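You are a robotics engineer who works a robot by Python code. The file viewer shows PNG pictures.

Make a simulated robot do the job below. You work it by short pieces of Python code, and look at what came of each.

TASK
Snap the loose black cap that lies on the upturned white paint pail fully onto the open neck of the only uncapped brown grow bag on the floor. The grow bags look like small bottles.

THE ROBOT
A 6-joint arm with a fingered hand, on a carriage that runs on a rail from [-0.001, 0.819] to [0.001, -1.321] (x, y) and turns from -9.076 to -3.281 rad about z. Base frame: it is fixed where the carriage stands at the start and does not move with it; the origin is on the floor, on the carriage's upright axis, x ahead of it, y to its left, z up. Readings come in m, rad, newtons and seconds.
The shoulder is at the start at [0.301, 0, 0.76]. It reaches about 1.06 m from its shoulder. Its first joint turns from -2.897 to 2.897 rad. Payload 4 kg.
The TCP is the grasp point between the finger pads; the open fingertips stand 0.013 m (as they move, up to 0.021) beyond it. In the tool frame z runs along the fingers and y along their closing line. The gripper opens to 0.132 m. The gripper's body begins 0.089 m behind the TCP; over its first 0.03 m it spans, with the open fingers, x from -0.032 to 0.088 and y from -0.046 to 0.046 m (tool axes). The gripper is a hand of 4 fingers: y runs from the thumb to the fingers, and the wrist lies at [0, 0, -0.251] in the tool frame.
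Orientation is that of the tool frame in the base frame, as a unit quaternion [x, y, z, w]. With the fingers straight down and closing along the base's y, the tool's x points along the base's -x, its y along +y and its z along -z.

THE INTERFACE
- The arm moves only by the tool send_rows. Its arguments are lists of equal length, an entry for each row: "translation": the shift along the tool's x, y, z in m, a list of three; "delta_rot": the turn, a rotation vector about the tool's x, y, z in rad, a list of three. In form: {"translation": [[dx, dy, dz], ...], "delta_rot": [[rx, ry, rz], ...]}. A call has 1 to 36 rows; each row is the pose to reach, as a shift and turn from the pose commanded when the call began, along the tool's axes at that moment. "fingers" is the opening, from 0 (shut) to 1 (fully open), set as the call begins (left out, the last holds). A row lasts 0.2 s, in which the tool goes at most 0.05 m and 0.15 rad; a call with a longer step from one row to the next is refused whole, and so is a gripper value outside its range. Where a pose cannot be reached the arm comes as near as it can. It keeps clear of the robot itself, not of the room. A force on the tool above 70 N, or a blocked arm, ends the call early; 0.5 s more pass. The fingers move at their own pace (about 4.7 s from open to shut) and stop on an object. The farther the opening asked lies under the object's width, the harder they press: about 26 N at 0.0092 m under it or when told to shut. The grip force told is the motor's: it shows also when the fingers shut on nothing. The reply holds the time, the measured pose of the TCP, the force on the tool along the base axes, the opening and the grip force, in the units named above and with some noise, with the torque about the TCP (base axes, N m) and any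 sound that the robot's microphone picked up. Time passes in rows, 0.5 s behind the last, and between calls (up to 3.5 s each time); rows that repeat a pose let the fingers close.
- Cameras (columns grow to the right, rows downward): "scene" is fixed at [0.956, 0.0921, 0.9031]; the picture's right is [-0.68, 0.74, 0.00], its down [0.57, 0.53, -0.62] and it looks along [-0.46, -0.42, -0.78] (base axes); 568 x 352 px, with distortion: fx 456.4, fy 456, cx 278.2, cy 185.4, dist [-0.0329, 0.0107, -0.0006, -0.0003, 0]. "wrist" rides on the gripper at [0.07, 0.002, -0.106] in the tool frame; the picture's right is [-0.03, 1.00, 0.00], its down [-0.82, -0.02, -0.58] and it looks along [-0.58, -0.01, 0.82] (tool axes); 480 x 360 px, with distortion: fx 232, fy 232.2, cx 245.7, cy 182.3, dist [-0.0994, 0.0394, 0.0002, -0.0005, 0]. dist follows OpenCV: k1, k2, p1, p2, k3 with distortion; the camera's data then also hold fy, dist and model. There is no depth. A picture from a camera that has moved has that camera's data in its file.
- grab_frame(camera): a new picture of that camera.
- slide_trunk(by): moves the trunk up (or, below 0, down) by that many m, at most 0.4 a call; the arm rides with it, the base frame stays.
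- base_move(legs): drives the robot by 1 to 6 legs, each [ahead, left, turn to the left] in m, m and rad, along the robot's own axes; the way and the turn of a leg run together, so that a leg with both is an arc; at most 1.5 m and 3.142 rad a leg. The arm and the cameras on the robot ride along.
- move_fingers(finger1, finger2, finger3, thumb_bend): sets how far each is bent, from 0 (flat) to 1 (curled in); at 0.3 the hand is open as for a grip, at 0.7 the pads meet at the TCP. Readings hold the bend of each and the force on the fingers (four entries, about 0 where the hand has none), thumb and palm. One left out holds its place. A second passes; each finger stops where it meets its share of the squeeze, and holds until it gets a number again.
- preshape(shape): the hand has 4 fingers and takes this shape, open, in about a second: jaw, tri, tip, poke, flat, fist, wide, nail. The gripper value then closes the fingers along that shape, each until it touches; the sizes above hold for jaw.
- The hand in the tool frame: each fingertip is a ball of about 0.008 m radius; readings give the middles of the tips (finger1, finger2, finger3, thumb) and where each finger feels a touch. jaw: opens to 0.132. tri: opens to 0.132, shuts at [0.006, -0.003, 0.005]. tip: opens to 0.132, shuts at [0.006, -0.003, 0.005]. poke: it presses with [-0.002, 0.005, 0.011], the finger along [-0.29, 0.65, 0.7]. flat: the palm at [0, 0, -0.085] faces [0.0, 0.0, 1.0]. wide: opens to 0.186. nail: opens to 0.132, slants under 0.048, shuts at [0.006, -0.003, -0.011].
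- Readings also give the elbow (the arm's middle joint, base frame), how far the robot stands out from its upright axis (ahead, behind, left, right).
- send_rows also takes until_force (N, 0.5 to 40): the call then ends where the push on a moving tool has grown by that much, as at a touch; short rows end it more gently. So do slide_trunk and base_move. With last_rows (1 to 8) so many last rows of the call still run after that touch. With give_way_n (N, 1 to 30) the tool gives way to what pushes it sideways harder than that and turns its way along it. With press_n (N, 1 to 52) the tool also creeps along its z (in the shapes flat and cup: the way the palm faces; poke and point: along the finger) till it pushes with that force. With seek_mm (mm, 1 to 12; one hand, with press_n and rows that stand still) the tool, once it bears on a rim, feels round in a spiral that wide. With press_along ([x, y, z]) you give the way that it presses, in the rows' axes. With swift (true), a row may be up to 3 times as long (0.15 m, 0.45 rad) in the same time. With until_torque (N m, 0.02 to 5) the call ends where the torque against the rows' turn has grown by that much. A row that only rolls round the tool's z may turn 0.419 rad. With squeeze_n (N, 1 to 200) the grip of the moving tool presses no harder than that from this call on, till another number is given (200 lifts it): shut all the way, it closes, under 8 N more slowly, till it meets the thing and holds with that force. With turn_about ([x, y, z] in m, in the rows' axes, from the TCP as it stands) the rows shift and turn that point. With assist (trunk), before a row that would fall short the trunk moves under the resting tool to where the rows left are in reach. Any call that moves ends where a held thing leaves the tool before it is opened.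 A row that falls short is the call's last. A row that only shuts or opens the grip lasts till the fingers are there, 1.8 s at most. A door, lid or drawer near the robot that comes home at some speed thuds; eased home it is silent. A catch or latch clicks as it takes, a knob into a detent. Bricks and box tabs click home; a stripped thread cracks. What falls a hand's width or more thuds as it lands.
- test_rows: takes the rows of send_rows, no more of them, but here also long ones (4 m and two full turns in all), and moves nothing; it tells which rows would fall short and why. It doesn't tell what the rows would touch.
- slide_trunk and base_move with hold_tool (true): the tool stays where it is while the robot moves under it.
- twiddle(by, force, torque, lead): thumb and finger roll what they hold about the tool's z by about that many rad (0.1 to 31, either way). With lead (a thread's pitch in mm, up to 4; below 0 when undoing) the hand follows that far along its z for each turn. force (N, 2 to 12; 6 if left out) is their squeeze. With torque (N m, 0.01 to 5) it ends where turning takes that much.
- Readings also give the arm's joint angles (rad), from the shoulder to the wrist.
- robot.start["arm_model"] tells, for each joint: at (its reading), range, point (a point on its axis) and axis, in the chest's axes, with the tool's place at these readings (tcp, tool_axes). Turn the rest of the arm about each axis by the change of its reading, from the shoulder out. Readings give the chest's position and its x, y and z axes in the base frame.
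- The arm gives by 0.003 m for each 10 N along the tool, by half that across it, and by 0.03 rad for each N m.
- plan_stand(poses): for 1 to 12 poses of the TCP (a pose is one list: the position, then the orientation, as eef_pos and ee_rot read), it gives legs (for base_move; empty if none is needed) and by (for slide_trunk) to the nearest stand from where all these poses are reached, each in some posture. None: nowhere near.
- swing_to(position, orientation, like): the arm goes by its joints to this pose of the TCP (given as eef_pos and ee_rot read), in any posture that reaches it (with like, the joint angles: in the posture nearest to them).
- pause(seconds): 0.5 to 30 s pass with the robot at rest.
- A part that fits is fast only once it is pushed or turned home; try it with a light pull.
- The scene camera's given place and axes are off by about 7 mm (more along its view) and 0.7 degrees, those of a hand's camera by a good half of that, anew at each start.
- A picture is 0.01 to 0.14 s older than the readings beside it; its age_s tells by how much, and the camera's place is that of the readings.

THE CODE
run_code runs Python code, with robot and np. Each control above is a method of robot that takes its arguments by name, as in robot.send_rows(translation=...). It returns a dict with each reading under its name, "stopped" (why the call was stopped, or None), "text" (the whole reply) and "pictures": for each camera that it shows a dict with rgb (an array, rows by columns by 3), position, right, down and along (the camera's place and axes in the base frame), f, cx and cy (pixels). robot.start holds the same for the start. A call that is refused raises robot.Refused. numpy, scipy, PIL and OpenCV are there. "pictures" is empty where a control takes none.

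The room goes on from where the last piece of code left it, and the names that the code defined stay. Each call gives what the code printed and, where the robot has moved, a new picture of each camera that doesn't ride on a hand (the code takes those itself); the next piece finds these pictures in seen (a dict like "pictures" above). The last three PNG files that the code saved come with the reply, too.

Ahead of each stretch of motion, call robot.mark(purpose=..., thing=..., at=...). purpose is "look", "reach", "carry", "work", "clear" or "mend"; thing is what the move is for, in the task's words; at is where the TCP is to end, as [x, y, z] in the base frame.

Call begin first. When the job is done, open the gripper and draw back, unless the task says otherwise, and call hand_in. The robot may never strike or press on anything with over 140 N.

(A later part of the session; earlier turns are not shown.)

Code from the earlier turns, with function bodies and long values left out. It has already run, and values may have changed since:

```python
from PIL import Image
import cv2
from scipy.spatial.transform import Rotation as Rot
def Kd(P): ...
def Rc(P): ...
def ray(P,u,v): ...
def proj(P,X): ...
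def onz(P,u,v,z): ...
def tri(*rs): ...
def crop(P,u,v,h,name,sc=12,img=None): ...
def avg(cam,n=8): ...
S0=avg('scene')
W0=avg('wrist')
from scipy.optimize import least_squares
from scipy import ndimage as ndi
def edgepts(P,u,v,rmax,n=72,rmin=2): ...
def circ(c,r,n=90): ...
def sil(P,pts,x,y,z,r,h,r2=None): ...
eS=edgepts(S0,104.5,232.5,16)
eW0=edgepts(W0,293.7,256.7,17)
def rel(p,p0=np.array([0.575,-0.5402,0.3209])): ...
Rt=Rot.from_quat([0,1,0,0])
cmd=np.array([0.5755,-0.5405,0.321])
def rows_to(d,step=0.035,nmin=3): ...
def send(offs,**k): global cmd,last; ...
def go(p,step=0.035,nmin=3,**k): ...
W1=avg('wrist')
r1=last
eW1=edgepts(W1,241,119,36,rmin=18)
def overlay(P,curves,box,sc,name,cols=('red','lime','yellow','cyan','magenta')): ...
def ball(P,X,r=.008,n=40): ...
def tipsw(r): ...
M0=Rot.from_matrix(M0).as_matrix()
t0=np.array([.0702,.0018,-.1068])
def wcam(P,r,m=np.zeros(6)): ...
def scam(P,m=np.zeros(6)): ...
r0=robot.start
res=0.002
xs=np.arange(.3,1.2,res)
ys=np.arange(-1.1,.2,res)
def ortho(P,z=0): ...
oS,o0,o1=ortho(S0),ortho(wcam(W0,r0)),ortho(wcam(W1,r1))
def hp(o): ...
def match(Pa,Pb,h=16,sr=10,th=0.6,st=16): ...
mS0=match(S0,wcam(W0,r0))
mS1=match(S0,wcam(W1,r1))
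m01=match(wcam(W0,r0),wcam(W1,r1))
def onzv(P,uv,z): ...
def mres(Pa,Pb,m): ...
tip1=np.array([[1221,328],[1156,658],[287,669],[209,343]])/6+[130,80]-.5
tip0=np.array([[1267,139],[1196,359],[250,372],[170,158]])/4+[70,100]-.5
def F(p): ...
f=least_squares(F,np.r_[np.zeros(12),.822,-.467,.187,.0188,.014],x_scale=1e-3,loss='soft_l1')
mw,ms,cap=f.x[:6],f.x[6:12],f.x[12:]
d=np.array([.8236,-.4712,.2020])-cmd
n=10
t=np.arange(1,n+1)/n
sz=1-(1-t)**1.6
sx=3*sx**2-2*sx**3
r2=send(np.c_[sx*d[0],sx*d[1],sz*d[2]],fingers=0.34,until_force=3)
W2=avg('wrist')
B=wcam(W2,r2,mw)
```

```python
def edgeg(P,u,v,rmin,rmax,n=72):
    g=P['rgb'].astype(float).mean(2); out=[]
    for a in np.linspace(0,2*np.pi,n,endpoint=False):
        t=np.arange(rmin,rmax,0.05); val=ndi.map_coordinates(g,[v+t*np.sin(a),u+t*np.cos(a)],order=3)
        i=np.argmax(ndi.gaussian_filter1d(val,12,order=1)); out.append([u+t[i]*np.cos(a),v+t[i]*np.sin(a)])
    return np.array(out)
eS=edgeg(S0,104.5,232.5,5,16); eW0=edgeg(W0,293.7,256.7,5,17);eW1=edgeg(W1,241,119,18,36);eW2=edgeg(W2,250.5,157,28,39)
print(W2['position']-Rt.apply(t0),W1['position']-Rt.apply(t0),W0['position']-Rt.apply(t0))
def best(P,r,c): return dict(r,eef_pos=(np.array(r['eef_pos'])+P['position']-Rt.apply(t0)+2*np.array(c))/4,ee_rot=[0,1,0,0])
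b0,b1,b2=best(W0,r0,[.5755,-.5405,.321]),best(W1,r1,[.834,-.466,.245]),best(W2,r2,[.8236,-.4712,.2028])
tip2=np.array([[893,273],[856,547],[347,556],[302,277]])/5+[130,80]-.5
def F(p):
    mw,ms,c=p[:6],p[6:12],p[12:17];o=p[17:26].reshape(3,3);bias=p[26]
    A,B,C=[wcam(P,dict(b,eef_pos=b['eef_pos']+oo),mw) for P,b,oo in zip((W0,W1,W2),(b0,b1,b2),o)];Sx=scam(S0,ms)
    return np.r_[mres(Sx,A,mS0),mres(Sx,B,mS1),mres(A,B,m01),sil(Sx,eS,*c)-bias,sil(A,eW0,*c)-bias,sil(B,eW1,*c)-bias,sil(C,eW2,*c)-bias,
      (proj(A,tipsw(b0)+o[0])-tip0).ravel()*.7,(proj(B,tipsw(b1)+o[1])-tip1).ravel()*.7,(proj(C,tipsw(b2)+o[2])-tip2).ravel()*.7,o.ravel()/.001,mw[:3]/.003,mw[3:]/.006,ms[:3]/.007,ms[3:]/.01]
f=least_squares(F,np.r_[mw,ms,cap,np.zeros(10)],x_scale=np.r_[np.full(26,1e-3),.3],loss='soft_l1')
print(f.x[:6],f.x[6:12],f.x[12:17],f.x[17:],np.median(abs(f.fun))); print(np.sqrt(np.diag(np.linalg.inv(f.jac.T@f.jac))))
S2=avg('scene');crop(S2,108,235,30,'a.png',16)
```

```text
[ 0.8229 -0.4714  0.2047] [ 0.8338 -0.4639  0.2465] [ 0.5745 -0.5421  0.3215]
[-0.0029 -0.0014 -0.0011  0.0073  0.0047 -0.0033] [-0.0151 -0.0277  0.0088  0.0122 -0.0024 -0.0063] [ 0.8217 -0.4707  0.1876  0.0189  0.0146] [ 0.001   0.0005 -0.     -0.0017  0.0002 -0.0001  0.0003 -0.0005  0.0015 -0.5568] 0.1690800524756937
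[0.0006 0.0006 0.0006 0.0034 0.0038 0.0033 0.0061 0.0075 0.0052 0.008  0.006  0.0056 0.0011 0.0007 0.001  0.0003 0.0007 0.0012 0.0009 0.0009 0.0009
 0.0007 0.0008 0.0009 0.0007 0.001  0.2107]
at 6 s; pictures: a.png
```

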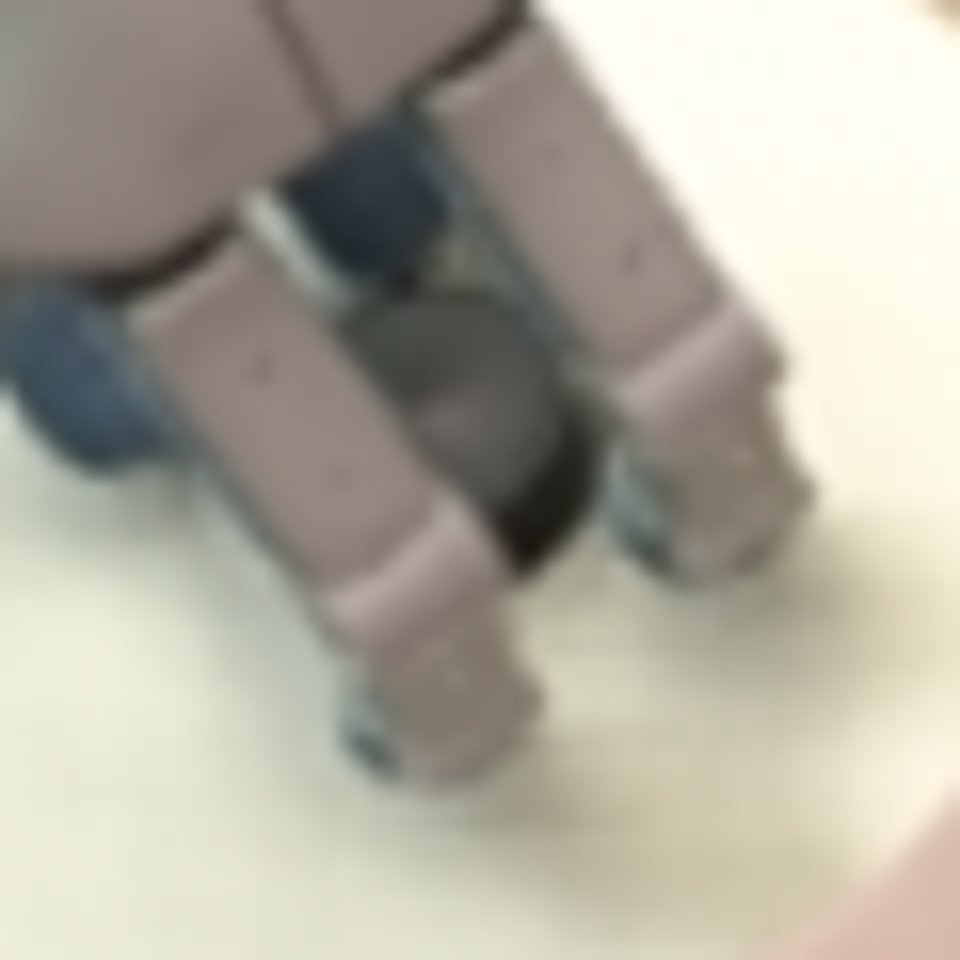

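```python
mw,ms,cap=f.x[:6],f.x[6:12],f.x[12:17]
cmd=np.array([.8236,-.4712,.2028])
robot.mark(purpose='reach',thing='loose black cap',at=[.821,-.471,.2022])
r3=send([[-.0027,.0003,-.0006]]*7,fingers=0)
W3=avg('wrist')
B=wcam(W3,r3,mw)
overlay(B,[np.vstack([ball(B,t) for t in tipsw(r3)])],(130,80,370,250),5,'a.png')
```

```text
time: 7.5
eef_pos: [0.821, -0.4712, 0.2035]
ee_rot: [0.0, 1.0, 0.0, 0.0]
contact_force: [0.2, -0.5, -0.8]
mean force: [-0.05, -0.16, 0.27]
torque: [0.03, 0.0, 0.01]
opening: 0.0149
finger_force: 25.6
shape: jaw
bend: [0.67, 0.66, 0.68, 0.67]
finger forces: [24.6, 27.4, 23.5, 0.0, 24.6, 0.0]
fingertips: [[0.0177, 0.0139, 0.004], [-0.0186, 0.0148, 0.0044], [-0.0179, -0.0122, 0.0029], [0.0201, -0.0101, 0.0031]]
touch: [[0.015, 0.011, 0.0049], [-0.0157, 0.0119, 0.0037], [-0.0148, -0.0088, 0.0046], [0.0178, -0.0073, 0.0034]]
joint angles: [0.737, 1.59, 0.0, 0.829, 0.0, 0.723, -2.307]
elbow: [0.6125, -0.2811, 0.7125]
joints allow a turn about the tool's z of: [5.236, -0.698]
trunk travel left (down, up): [-0.075, 0.553]
robot x, y, heading: [0.001, -0.0027, 0.001]
stands out: [0.885, 0.3, 1.049, 1.551]
chest position: [0.3009, 0.0004, 0.7595]
chest axes: [[1.0, 0.0, 0.0], [0.0, 1.0, 0.0], [0.0, 0.0, 1.0]]
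stopped None cmd [ 0.8209 -0.4709  0.2022]
at 7 s; pictures: scene, a.png
```

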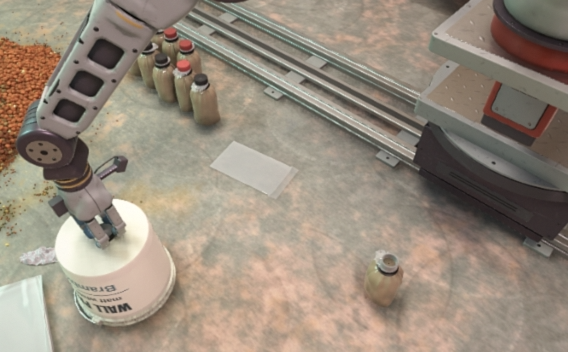

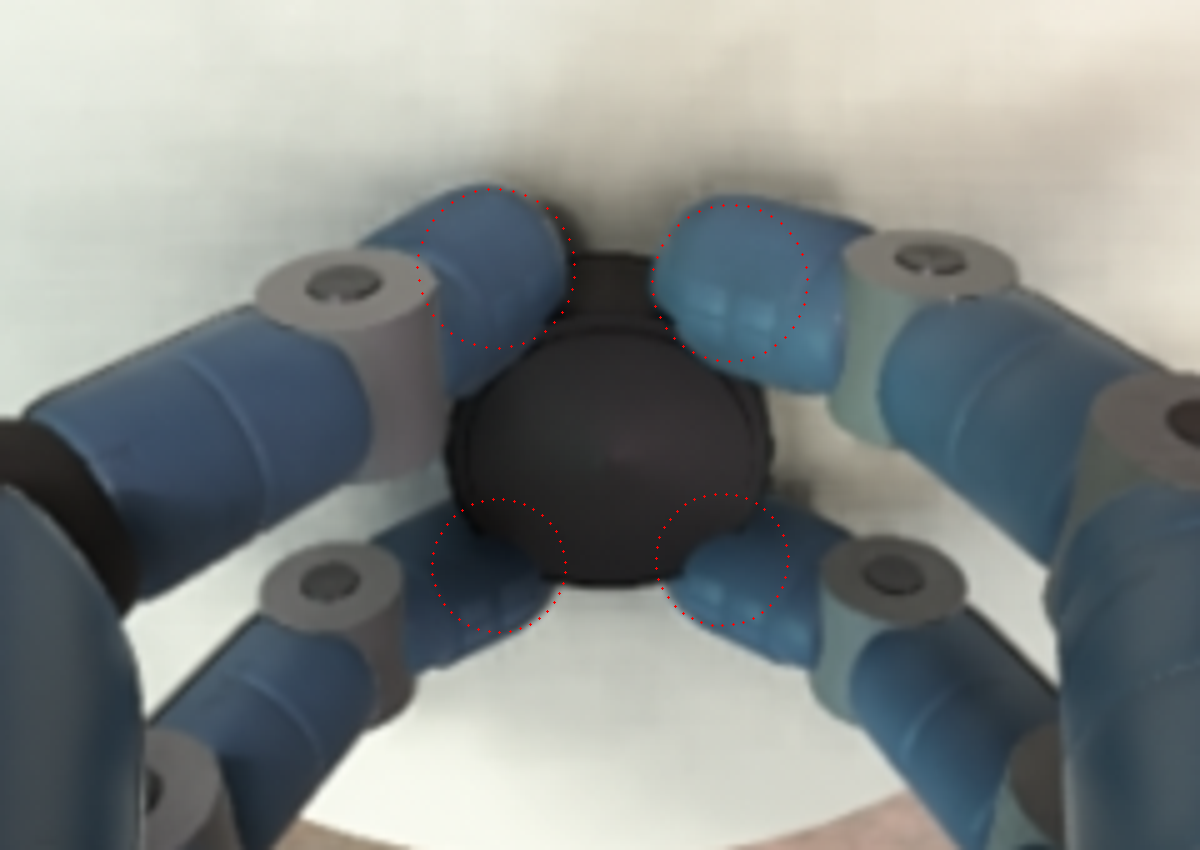

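```python
print(onz(scam(S0,ms),390,259.5,.14))
def bez(ps,n):
    from math import comb
    ps=np.array(ps,float);k=len(ps)-1;u=np.linspace(0,1,500)
    c=sum(comb(k,i)*(u**i*(1-u)**(k-i))[:,None]*ps[i] for i in range(k+1))
    L=np.r_[0,np.cumsum(np.linalg.norm(np.diff(c,axis=0),axis=1))];t=np.arange(1,n+1)/n;s=(3*t**2-2*t**3)*L[-1]
    return np.c_[[np.interp(s,L,c[:,j]) for j in range(3)]].T
robot.mark(purpose='carry',thing='loose black cap',at=[.481,-.059,.155])
goal=np.array([.505,-.092,.232])
path=bez([cmd,cmd+[0,0,.10],goal+[.08,-.10,.06],goal],22)
r4=send(path-cmd,squeeze_n=14)
W4=avg('wrist');S4=avg('scene')
Image.fromarray(W4['rgb']).resize((1440,1080),Image.BICUBIC).save('w.png')
```

```text
[ 0.4788 -0.059   0.14  ]
time: 12.4
eef_pos: [0.5044, -0.0936, 0.235]
ee_rot: [0.0, 1.0, 0.0, 0.0]
contact_force: [-0.3, -0.1, 0.4]
torque: [-0.01, 0.04, -0.02]
opening: 0.0146
finger_force: 14.0
shape: jaw
bend: [0.67, 0.66, 0.67, 0.67]
finger forces: [13.5, 16.2, 12.3, 0.1, 17.8, 0.0]
fingertips: [[0.0177, 0.0139, 0.004], [-0.0183, 0.0159, 0.0046], [-0.0178, -0.0133, 0.0042], [0.0195, -0.0122, 0.0033]]
touch: [[0.0158, 0.0107, 0.0036], [-0.0145, 0.0121, 0.005], [-0.0151, -0.0098, 0.0038], [0.0159, -0.0086, 0.0047]]
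joint angles: [0.429, 1.363, 0.0, 2.438, 0.0, -0.661, -2.002]
elbow: [0.6837, -0.1774, 0.8092]
joints allow a turn about the tool's z of: [4.887, -0.873]
trunk travel left (down, up): [-0.075, 0.553]
robot x, y, heading: [0.001, -0.0027, 0.001]
stands out: [0.774, 0.3, 1.049, 1.551]
chest position: [0.3009, 0.0004, 0.7595]
chest axes: [[1.0, 0.0, 0.0], [0.0, 1.0, 0.0], [0.0, 0.0, 1.0]]
stopped None cmd [ 0.505 -0.092  0.232]
at 12 s; pictures: scene, w.png
```

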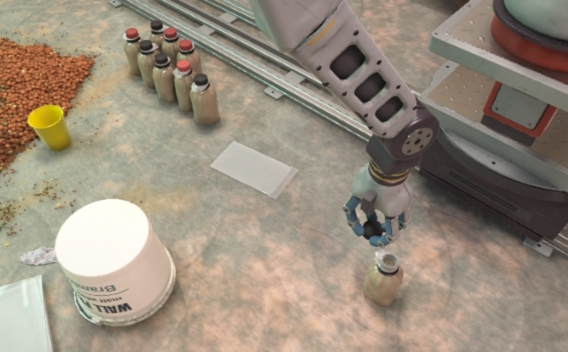

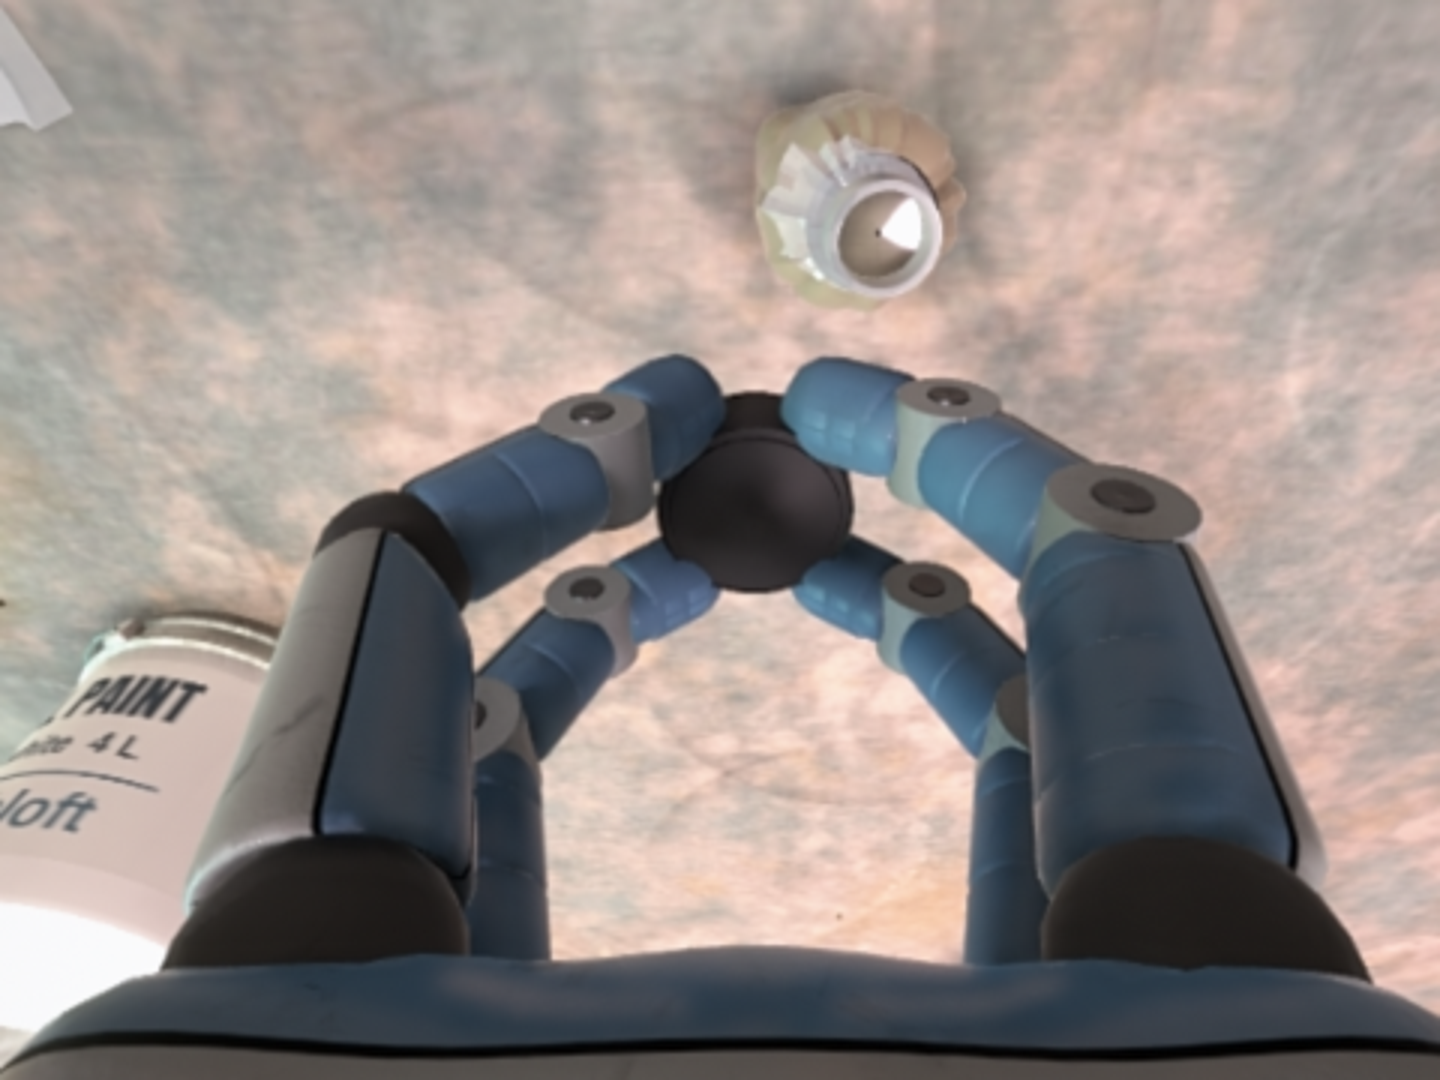

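```python
crop(W4,290,72,40,'a.png',14);crop(S4,380,245,36,'b.png',16);crop(W4,252,162,45,'c.png',12)
print(W4['position']-Rt.apply(t0),W3['position']-Rt.apply(t0))
b4=best(W4,r4,cmd)
mS4=match(scam(S0,ms),wcam(W4,b4,mw),th=.55);m04=match(wcam(W0,b0,mw),wcam(W4,b4,mw),th=.55);mS0=match(scam(S0,ms),wcam(W0,b0,mw),th=.55)
for m in(mS4,m04,mS0):print(len(m),np.median(m[:,6:8],0),np.std(m[:,6:8],0))
print(mS4[:,4:])
```

```text
[ 0.5038 -0.0933  0.2351] [ 0.8207 -0.4711  0.2044]
44 [-0.0036  0.0029] [0.0036 0.0029]
25 [-0.0017  0.0043] [0.0053 0.0039]
116 [-0.005  -0.0048] [0.006  0.0067]
[[ 0.48   -0.344  -0.0043  0.0031  0.9694]
 [ 0.48   -0.312  -0.0038  0.004   0.9683]
 [ 0.48   -0.28   -0.003   0.0042  0.9257]
 [ 0.48   -0.248  -0.0025  0.004   0.9599]
 [ 0.48   -0.216  -0.002   0.0046  0.9553]
 [ 0.48   -0.184  -0.001   0.0048  0.916 ]
 [ 0.48   -0.152  -0.0003  0.0047  0.9197]
 [ 0.48   -0.12    0.0006  0.0042  0.7473]
 [ 0.48    0.04    0.0039  0.0042  0.9545]
 [ 0.512  -0.376  -0.0052  0.0023  0.9688]
 [ 0.512  -0.344  -0.0044  0.003   0.9662]
 [ 0.512  -0.312  -0.0036  0.0035  0.9729]
 [ 0.512  -0.28   -0.0029  0.004   0.9558]
 [ 0.512  -0.248  -0.0024  0.0039  0.9706]
 [ 0.512  -0.216  -0.0017  0.0042  0.9724]
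 [ 0.512  -0.184  -0.0009  0.005   0.9301]
 [ 0.512  -0.152  -0.0006  0.0044  0.9071]
 [ 0.512  -0.12    0.0005  0.0035  0.8691]
 [ 0.544  -0.408  -0.0055  0.0019  0.9743]
 [ 0.544  -0.376  -0.005   0.0025  0.9693]
 [ 0.544  -0.344  -0.0042  0.0028  0.9811]
 [ 0.544  -0.312  -0.0036  0.0031  0.9793]
 [ 0.544  -0.28   -0.0031  0.0037  0.9749]
 [ 0.544  -0.248  -0.0025  0.0036  0.9675]
 [ 0.544  -0.216  -0.0031  0.0025  0.7482]
 [ 0.544  -0.184  -0.0031  0.0014  0.6198]
 [ 0.576  -0.408  -0.0055  0.0016  0.9739]
 [ 0.576  -0.376  -0.0049  0.0022  0.9671]
 [ 0.576  -0.344  -0.0042  0.0024  0.983 ]
 [ 0.576  -0.312  -0.0036  0.003   0.9816]
 [ 0.576  -0.28   -0.0043  0.0024  0.8153]
 [ 0.608  -0.44   -0.0057  0.001   0.9615]
 [ 0.608  -0.408  -0.0054  0.0014  0.9782]
 [ 0.608  -0.376  -0.0056  0.0018  0.9356]
 [ 0.64   -0.472  -0.0064  0.0005  0.9466]
 [ 0.64   -0.44   -0.006   0.0009  0.9704]
 [ 0.64   -0.408  -0.0054  0.0011  0.9606]
 [ 0.672  -0.504  -0.0072 -0.0003  0.6816]
 [ 0.672  -0.472  -0.0066  0.0002  0.8752]
 [ 0.672  -0.44   -0.0061  0.0007  0.9461]
 [ 0.672  -0.408  -0.0066  0.      0.8343]
 [ 0.704  -0.472   0.0099  0.0046  0.6663]
 [ 0.704  -0.44    0.0064 -0.0085  0.7295]
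 [ 0.704  -0.408   0.0056 -0.0101  0.5833]]
at 12 s; pictures: a.png, b.png, c.png
```

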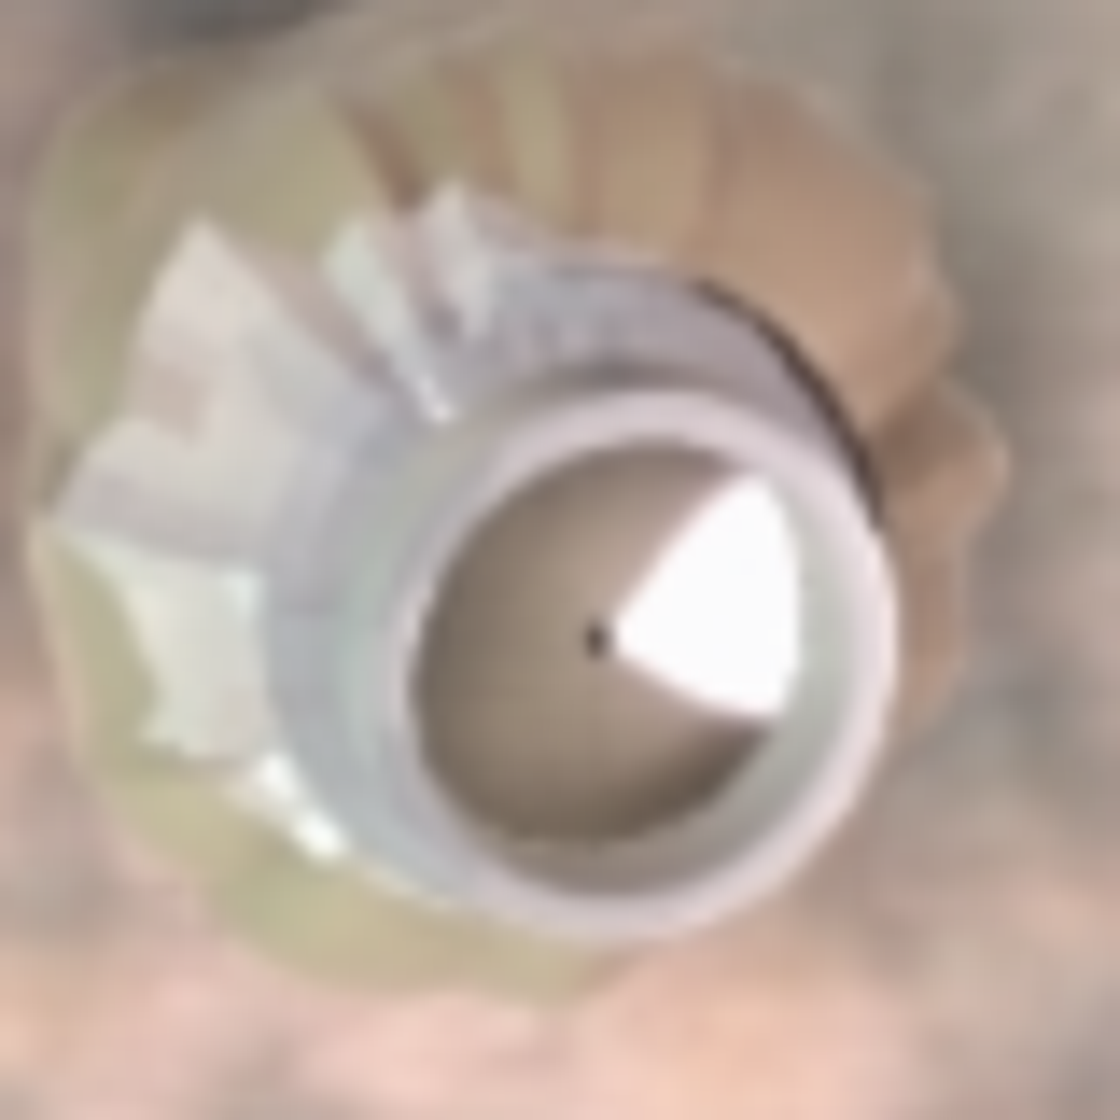

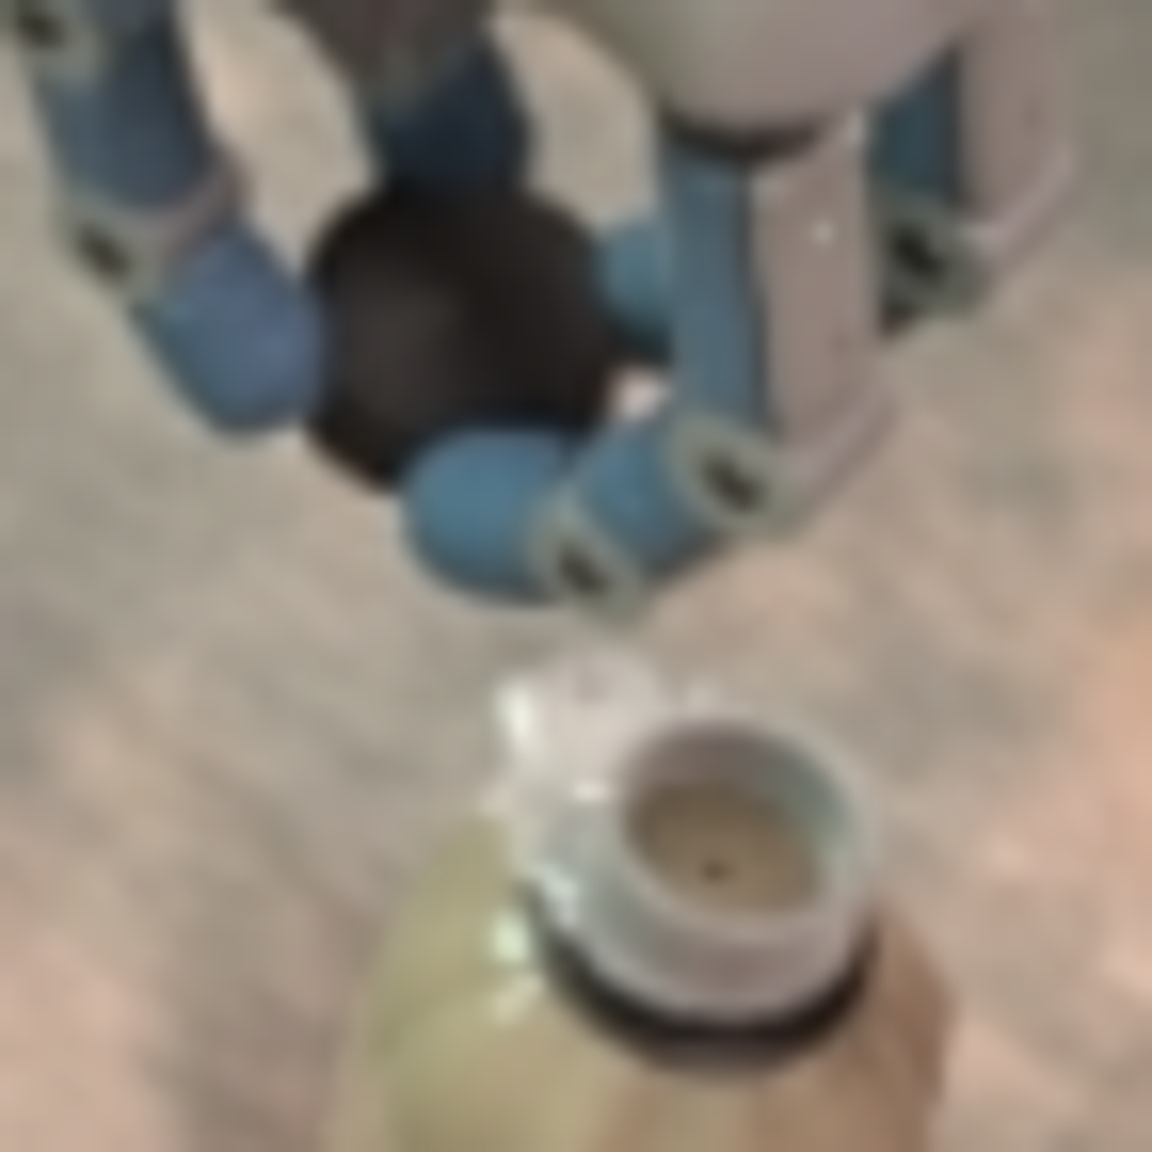

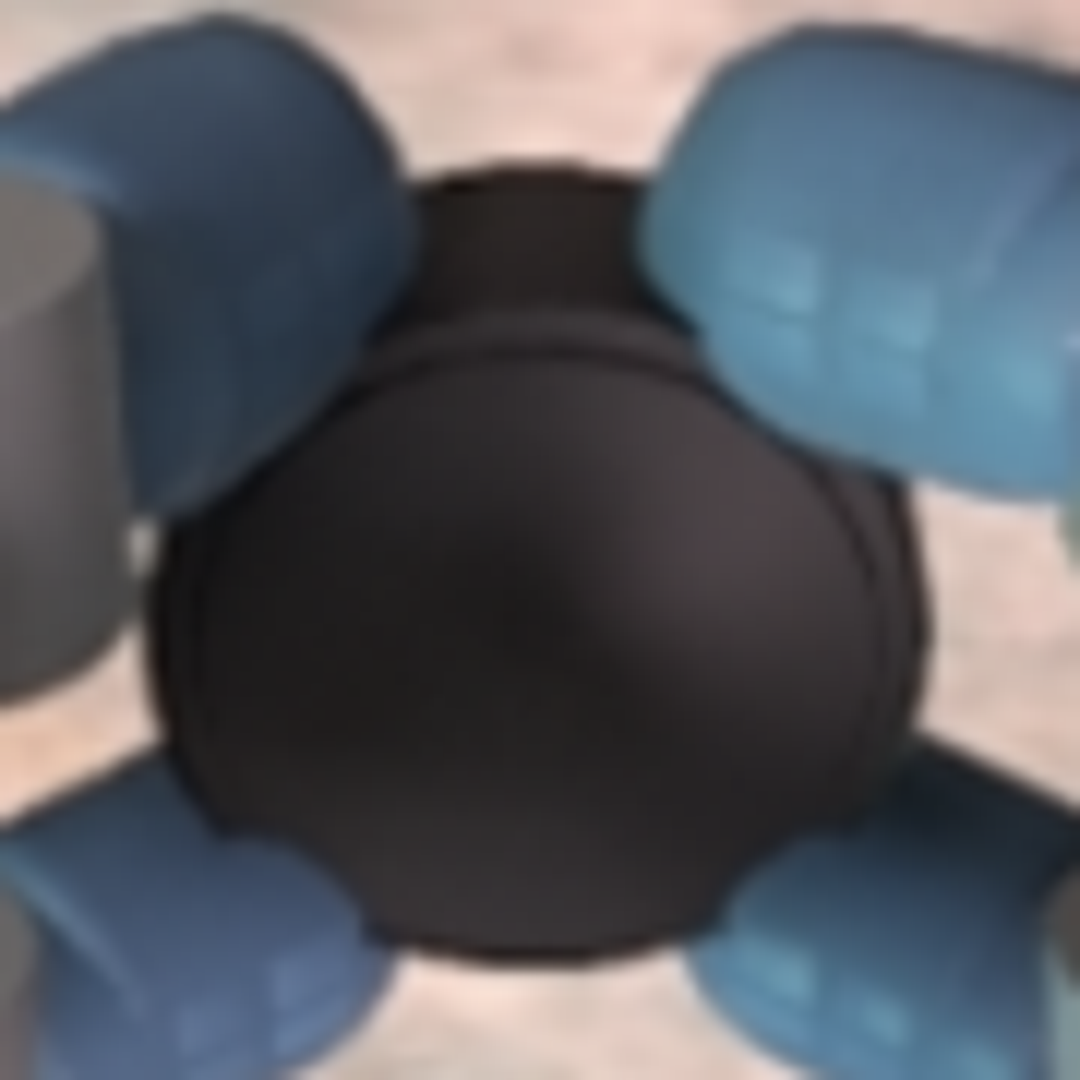

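```python
def px(l,o,s): return np.array(l,float)/s+o-.5
nW=px([(650,436),(560,457),(470,535),(415,660),(430,785),(500,870),(600,897),(720,862),(815,765),(857,640),(835,535),(760,462)],[250,32],14);dW=px([(597,640)],[250,32],14)
nS=px([(620,805),(650,745),(720,722),(800,745),(850,820),(825,890),(755,915),(665,885)],[344,209],16);dS=px([(712,868)],[344,209],16)
cW=px([(147,620),(160,720),(932,630),(918,720),(910,500),(540,967),(420,955),(660,950),(540,160),(440,172),(630,170)],[207,117],12)
cS=px([(305,275),(340,215),(570,205),(600,240),(310,445),(375,490),(612,400)],[344,209],16)
m01=match(wcam(W0,b0,mw),wcam(W1,b1,mw),th=.8);mS1=match(scam(S0,ms),wcam(W1,b1,mw),th=.8)
g=lambda m:m[m[:,8]>.88]
gS4,g04,gS0=g(mS4),g(m04),g(mS0);print(len(gS4),len(g04),len(gS0),len(m01),len(mS1))
def mr(a,b,m): return mres(a,b,m) if len(m) else np.zeros(0)
def cams(p):
    mw,ms=p[:6],p[6:12];o=p[17:41].reshape(4,6)
    return [wcam(P,dict(b,eef_pos=b['eef_pos']+oo[:3],ee_rot=(Rot.from_rotvec(oo[3:])*Rt).as_quat()),mw) for P,b,oo in zip((W0,W1,W2,W4),(b0,b1,b2,b4),o)]+[scam(S0,ms)]
def F(p,parts=False):
    mw,ms,c=p[:6],p[6:12],p[12:17];o=p[17:41].reshape(4,6);nk=p[41:46];ch=p[46:49];bias=p[49]
    A,B,C,D,Sx=cams(p)
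    L=[2*mr(Sx,A,gS0),mr(Sx,B,mS1),mr(A,B,m01),2*mr(Sx,D,gS4),2*mr(A,D,g04),sil(Sx,eS,*c)-bias,sil(A,eW0,*c)-bias,sil(B,eW1,*c)-bias,sil(C,eW2,*c)-bias,
      2*sil(D,nW,*nk[:4],1e-5),2*sil(Sx,nS,*nk[:4],1e-5),2*(proj(D,[nk[0],nk[1],nk[4]])-dW).ravel(),2*(proj(Sx,[nk[0],nk[1],nk[4]])-dS).ravel(),
      2*(sil(D,cW,*ch,*c[3:])-bias),2*(sil(Sx,cS,*ch,*c[3:])-bias),
      (proj(A,tipsw(b0)+o[0,:3])-tip0).ravel()*.7,(proj(B,tipsw(b1)+o[1,:3])-tip1).ravel()*.7,(proj(C,tipsw(b2)+o[2,:3])-tip2).ravel()*.7,(o/[.001,.001,.001,.002,.002,.002]).ravel(),mw[:3]/.003,mw[3:]/.006,ms[:3]/.007,ms[3:]/.01]
    return L if parts else np.concatenate(L)
f=least_squares(F,np.r_[mw,ms,cap,np.zeros(24),.48,-.058,.14,.013,.13,.505,-.092,.22,0],x_scale=np.r_[np.full(49,1e-3),.3],loss='soft_l1',max_nfev=60)
p=f.x;print('mw',p[:6],'ms',p[6:12],'cap',p[12:17],'\n',p[17:41].reshape(4,6),'\nneck',p[41:46],'caphand',p[46:49],p[49],'hand',b4['eef_pos']+p[35:38])
print([round(float(np.sqrt(np.mean(l**2))),2) for l in F(p,True) if len(l)]); print(np.sqrt(np.diag(np.linalg.inv(f.jac.T@f.jac)))[41:])
print('delta',p[41:44]-p[46:49])
```

```text
33 18 86 5 4
mw [-0.0026 -0.0016 -0.0011  0.0064  0.0027 -0.0034] ms [-0.0067 -0.005   0.0036 -0.0128  0.0022 -0.0149] cap [ 0.8209 -0.4703  0.189   0.0183  0.0146] 
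 [[ 0.0002  0.0006  0.0004  0.0009  0.      0.0008]
 [-0.0017  0.0004 -0.0009 -0.0007  0.001  -0.0015]
 [ 0.0005 -0.0001  0.001   0.     -0.0001 -0.0001]
 [ 0.0003 -0.001   0.002  -0.0007 -0.0004  0.001 ]] 
neck [ 0.4785 -0.0535  0.1324  0.0137  0.1201] caphand [ 0.5061 -0.0925  0.2207] -0.21149114967940327 hand [ 0.5049 -0.0937  0.2355]
[0.23, 0.49, 0.4, 0.26, 0.16, 0.11, 0.17, 0.27, 0.51, 0.7, 0.2, 0.54, 0.43, 0.39, 0.45, 0.5, 0.52, 0.42, 0.73, 0.63, 0.74, 0.75, 1.14]
[0.0011 0.0012 0.001  0.0002 0.0016 0.0011 0.0012 0.001  0.1626]
delta [-0.0276  0.039  -0.0883]
at 12 s; pictures: none, as the robot has not moved
```

```python
p4=p.copy();mw,ms,cap=p[:6],p[6:12],p[12:17];neck=p[41:46];capoff=p[46:49]-cmd
goal=np.array([.4774,-.0530,.156])
path=bez([cmd,np.r_[goal[:2],.205],goal],7)
r5=send(path-cmd)
W5=avg('wrist');S5=avg('scene')
print(W5['position']-Rt.apply(t0))
b5=dict(r5,eef_pos=cmd+(np.array([0.5049,-0.0937,0.2355])-[.505,-.092,.232]),ee_rot=[0,1,0,0])
D=wcam(W5,b5,mw);Sx=scam(S5,ms)
def cur(P): return [proj(P,circ(neck[:3],neck[3])),proj(P,circ(cmd+capoff,cap[3])),proj(P,circ(cmd+capoff+[0,0,cap[4]],cap[3]))]
overlay(D,cur(D),(190,70,310,210),8,'a.png');overlay(Sx,cur(Sx),(355,225,425,310),12,'b.png')
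Image.fromarray(W5['rgb']).resize((1440,1080),Image.BICUBIC).save('w.png')
```

```text
time: 14.3
eef_pos: [0.4761, -0.0532, 0.1577]
ee_rot: [0.0, 1.0, 0.0, 0.0]
contact_force: [-0.5, 0.4, 0.2]
torque: [0.01, 0.01, -0.01]
opening: 0.0145
finger_force: 14.0
shape: jaw
bend: [0.67, 0.66, 0.67, 0.67]
finger forces: [13.5, 16.3, 12.2, 0.1, 18.9, 0.0]
fingertips: [[0.0177, 0.0139, 0.004], [-0.0183, 0.0159, 0.0046], [-0.0178, -0.0133, 0.0042], [0.0195, -0.0122, 0.0033]]
touch: [[0.0151, 0.0108, 0.0037], [-0.0147, 0.0117, 0.0036], [-0.0153, -0.0105, 0.0038], [0.0157, -0.0077, 0.0035]]
joint angles: [0.291, 1.611, 0.0, 2.32, 0.0, -0.789, -1.862]
elbow: [0.7056, -0.1172, 0.7038]
joints allow a turn about the tool's z of: [4.712, -1.047]
trunk travel left (down, up): [-0.075, 0.553]
robot x, y, heading: [0.001, -0.0027, 0.001]
stands out: [0.792, 0.3, 1.049, 1.551]
chest position: [0.3009, 0.0004, 0.7595]
chest axes: [[1.0, 0.0, 0.0], [0.0, 1.0, 0.0], [0.0, 0.0, 1.0]]
stopped None cmd [ 0.4774 -0.053   0.156 ]
[ 0.4759 -0.0536  0.1577]
at 14 s; pictures: scene, a.png, b.png, w.png
```

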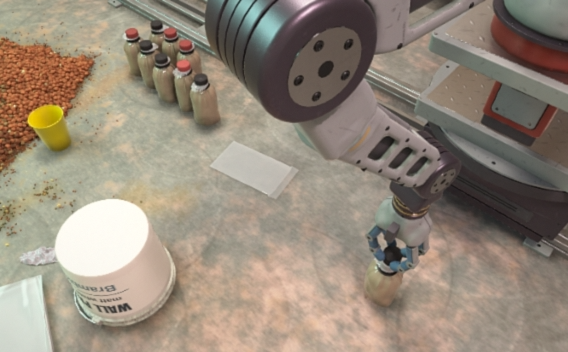

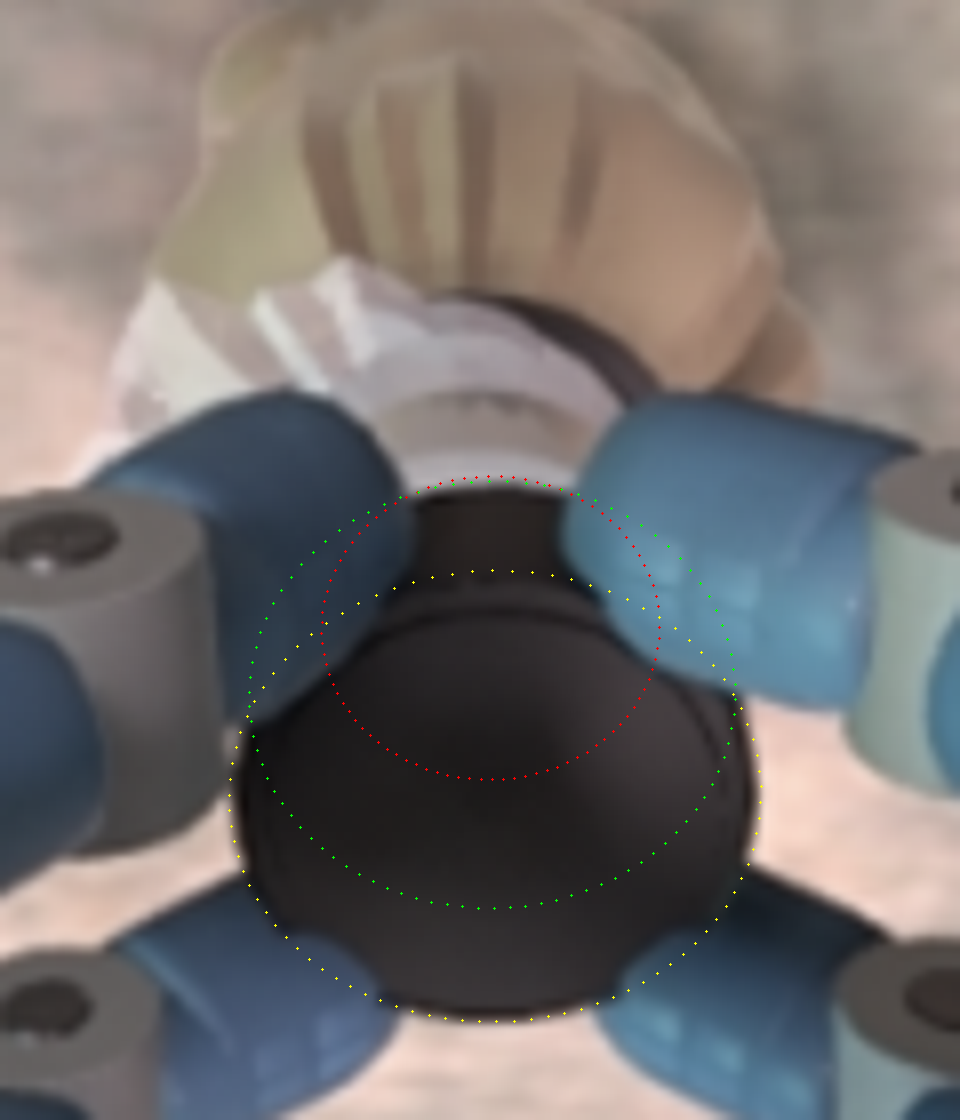

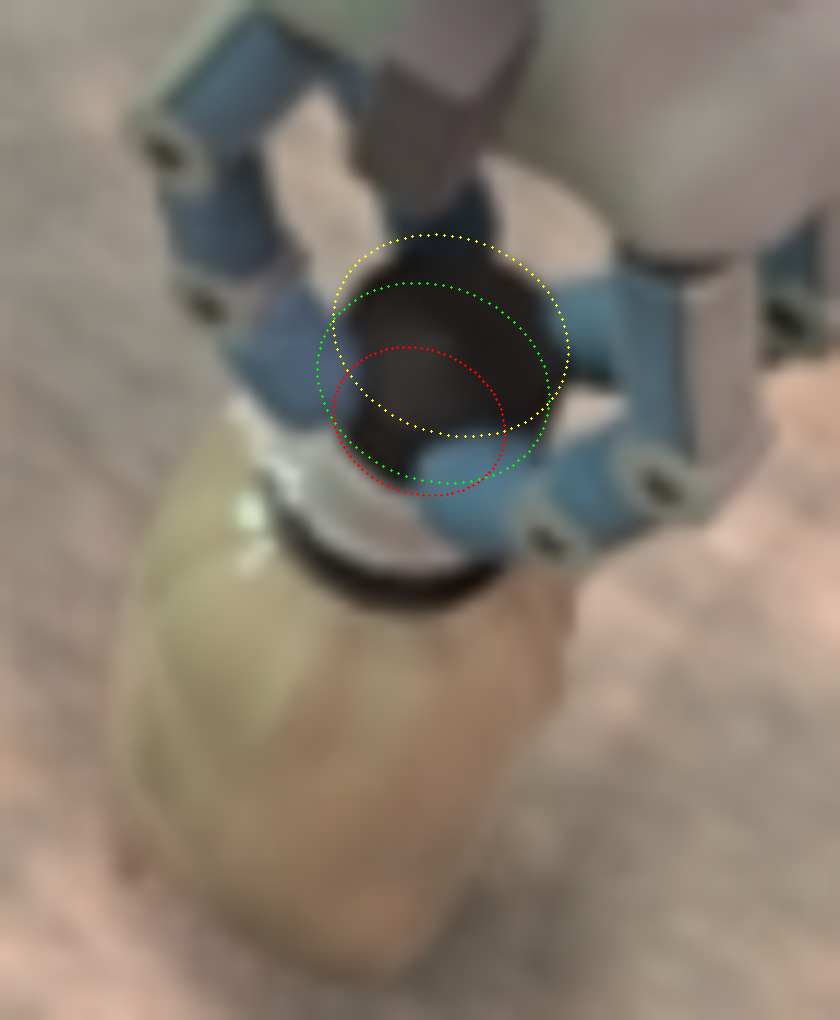

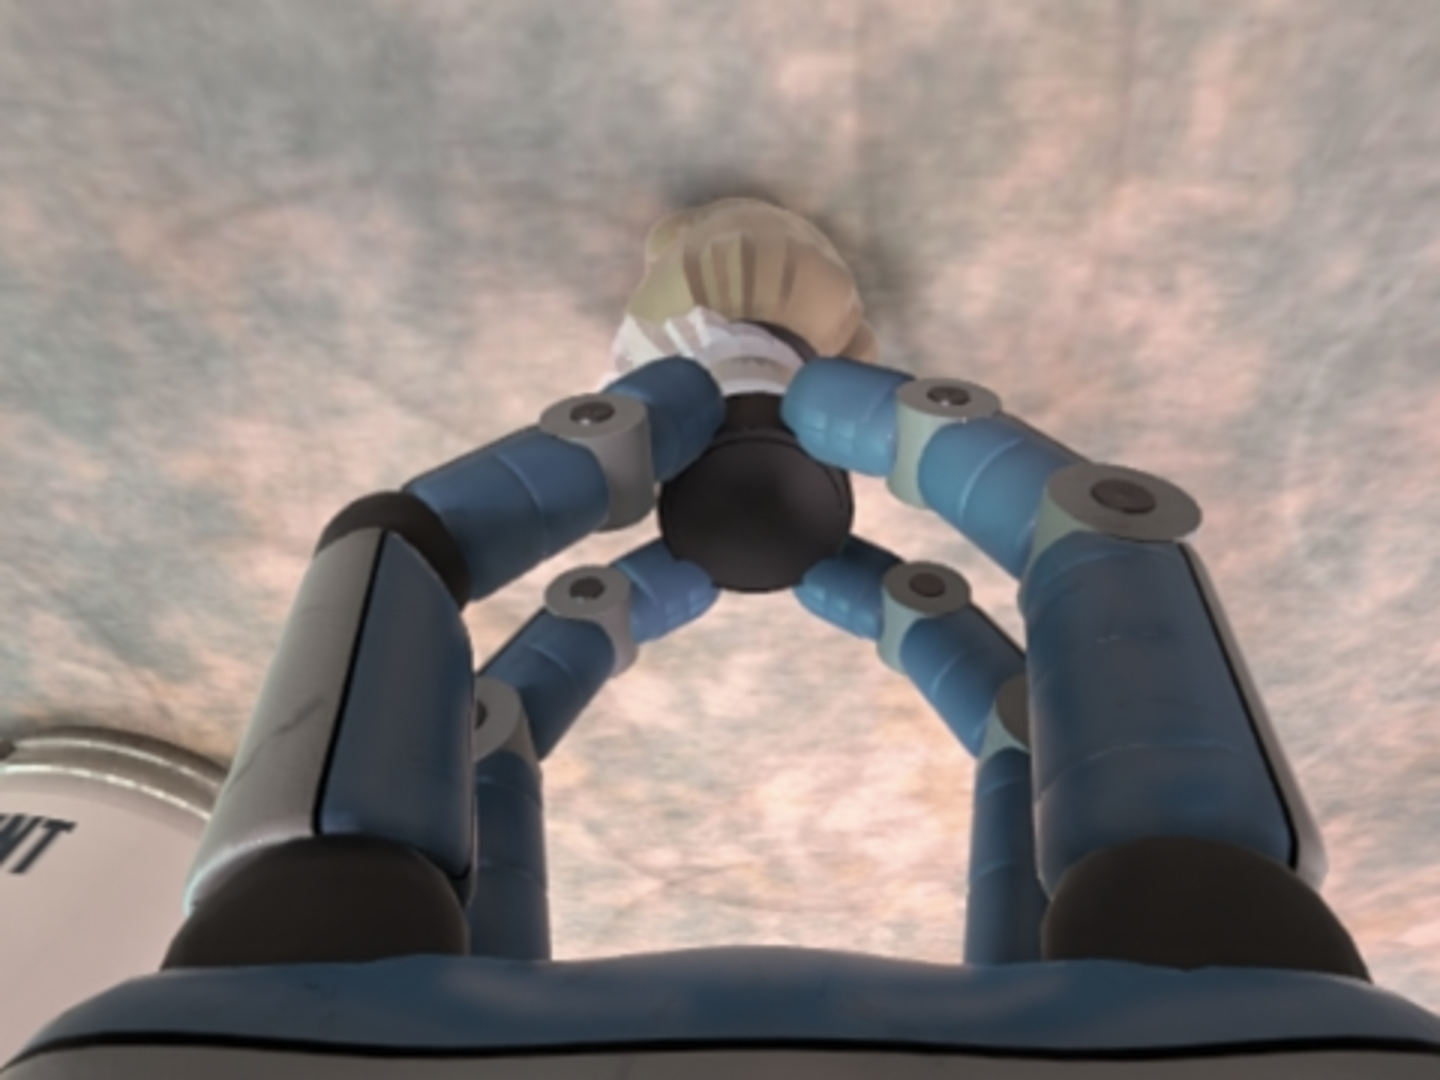

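```python
robot.mark(purpose='carry',thing='loose black cap',at=[.4765,-.053,.14])
r6=send([[0,0,-z] for z in np.r_[.003,.006,np.arange(.008,.0241,.0015)]],until_force=5)
W6=avg('wrist');S6=avg('scene')
print(W6['position']-Rt.apply(t0))
overlay(W6,[],(190,70,310,210),8,'a.png');overlay(S6,[],(355,225,425,310),12,'b.png')
```

```text
time: 16.6
eef_pos: [0.4783, -0.0533, 0.1441]
ee_rot: [0.0, 1.0, 0.0, 0.0]
contact_force: [-0.4, -0.3, 1.3]
torque: [-0.03, -0.02, -0.03]
opening: 0.0146
finger_force: 13.7
shape: jaw
bend: [0.67, 0.66, 0.67, 0.67]
finger forces: [13.7, 16.9, 12.2, 0.0, 19.8, 0.0]
fingertips: [[0.0177, 0.0139, 0.004], [-0.0183, 0.0159, 0.0046], [-0.0178, -0.0133, 0.0042], [0.0195, -0.0122, 0.0033]]
touch: [[0.0151, 0.011, 0.0041], [-0.0149, 0.0123, 0.004], [-0.0155, -0.0101, 0.0042], [0.0158, -0.0079, 0.0038]]
joint angles: [0.291, 1.637, 0.0, 2.283, 0.0, -0.778, -1.862]
elbow: [0.7026, -0.1207, 0.6904]
joints allow a turn about the tool's z of: [4.712, -1.047]
trunk travel left (down, up): [-0.075, 0.553]
robot x, y, heading: [0.001, -0.0027, 0.001]
stands out: [0.79, 0.3, 1.049, 1.551]
chest position: [0.3009, 0.0004, 0.7595]
chest axes: [[1.0, 0.0, 0.0], [0.0, 1.0, 0.0], [0.0, 0.0, 1.0]]
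stopped in row 9: the force on the tool changed by as much as was asked; the commanded pose now lies on the row's line, as far along as the tool got
stopped stopped in row 9: the force on the tool changed by as much as was asked; the commanded pose now lies on the row's line, as far along as the tool got cmd [ 0.4774 -0.053   0.133 ]
[ 0.4777 -0.0539  0.1452]
at 17 s; pictures: scene, a.png, b.png
```

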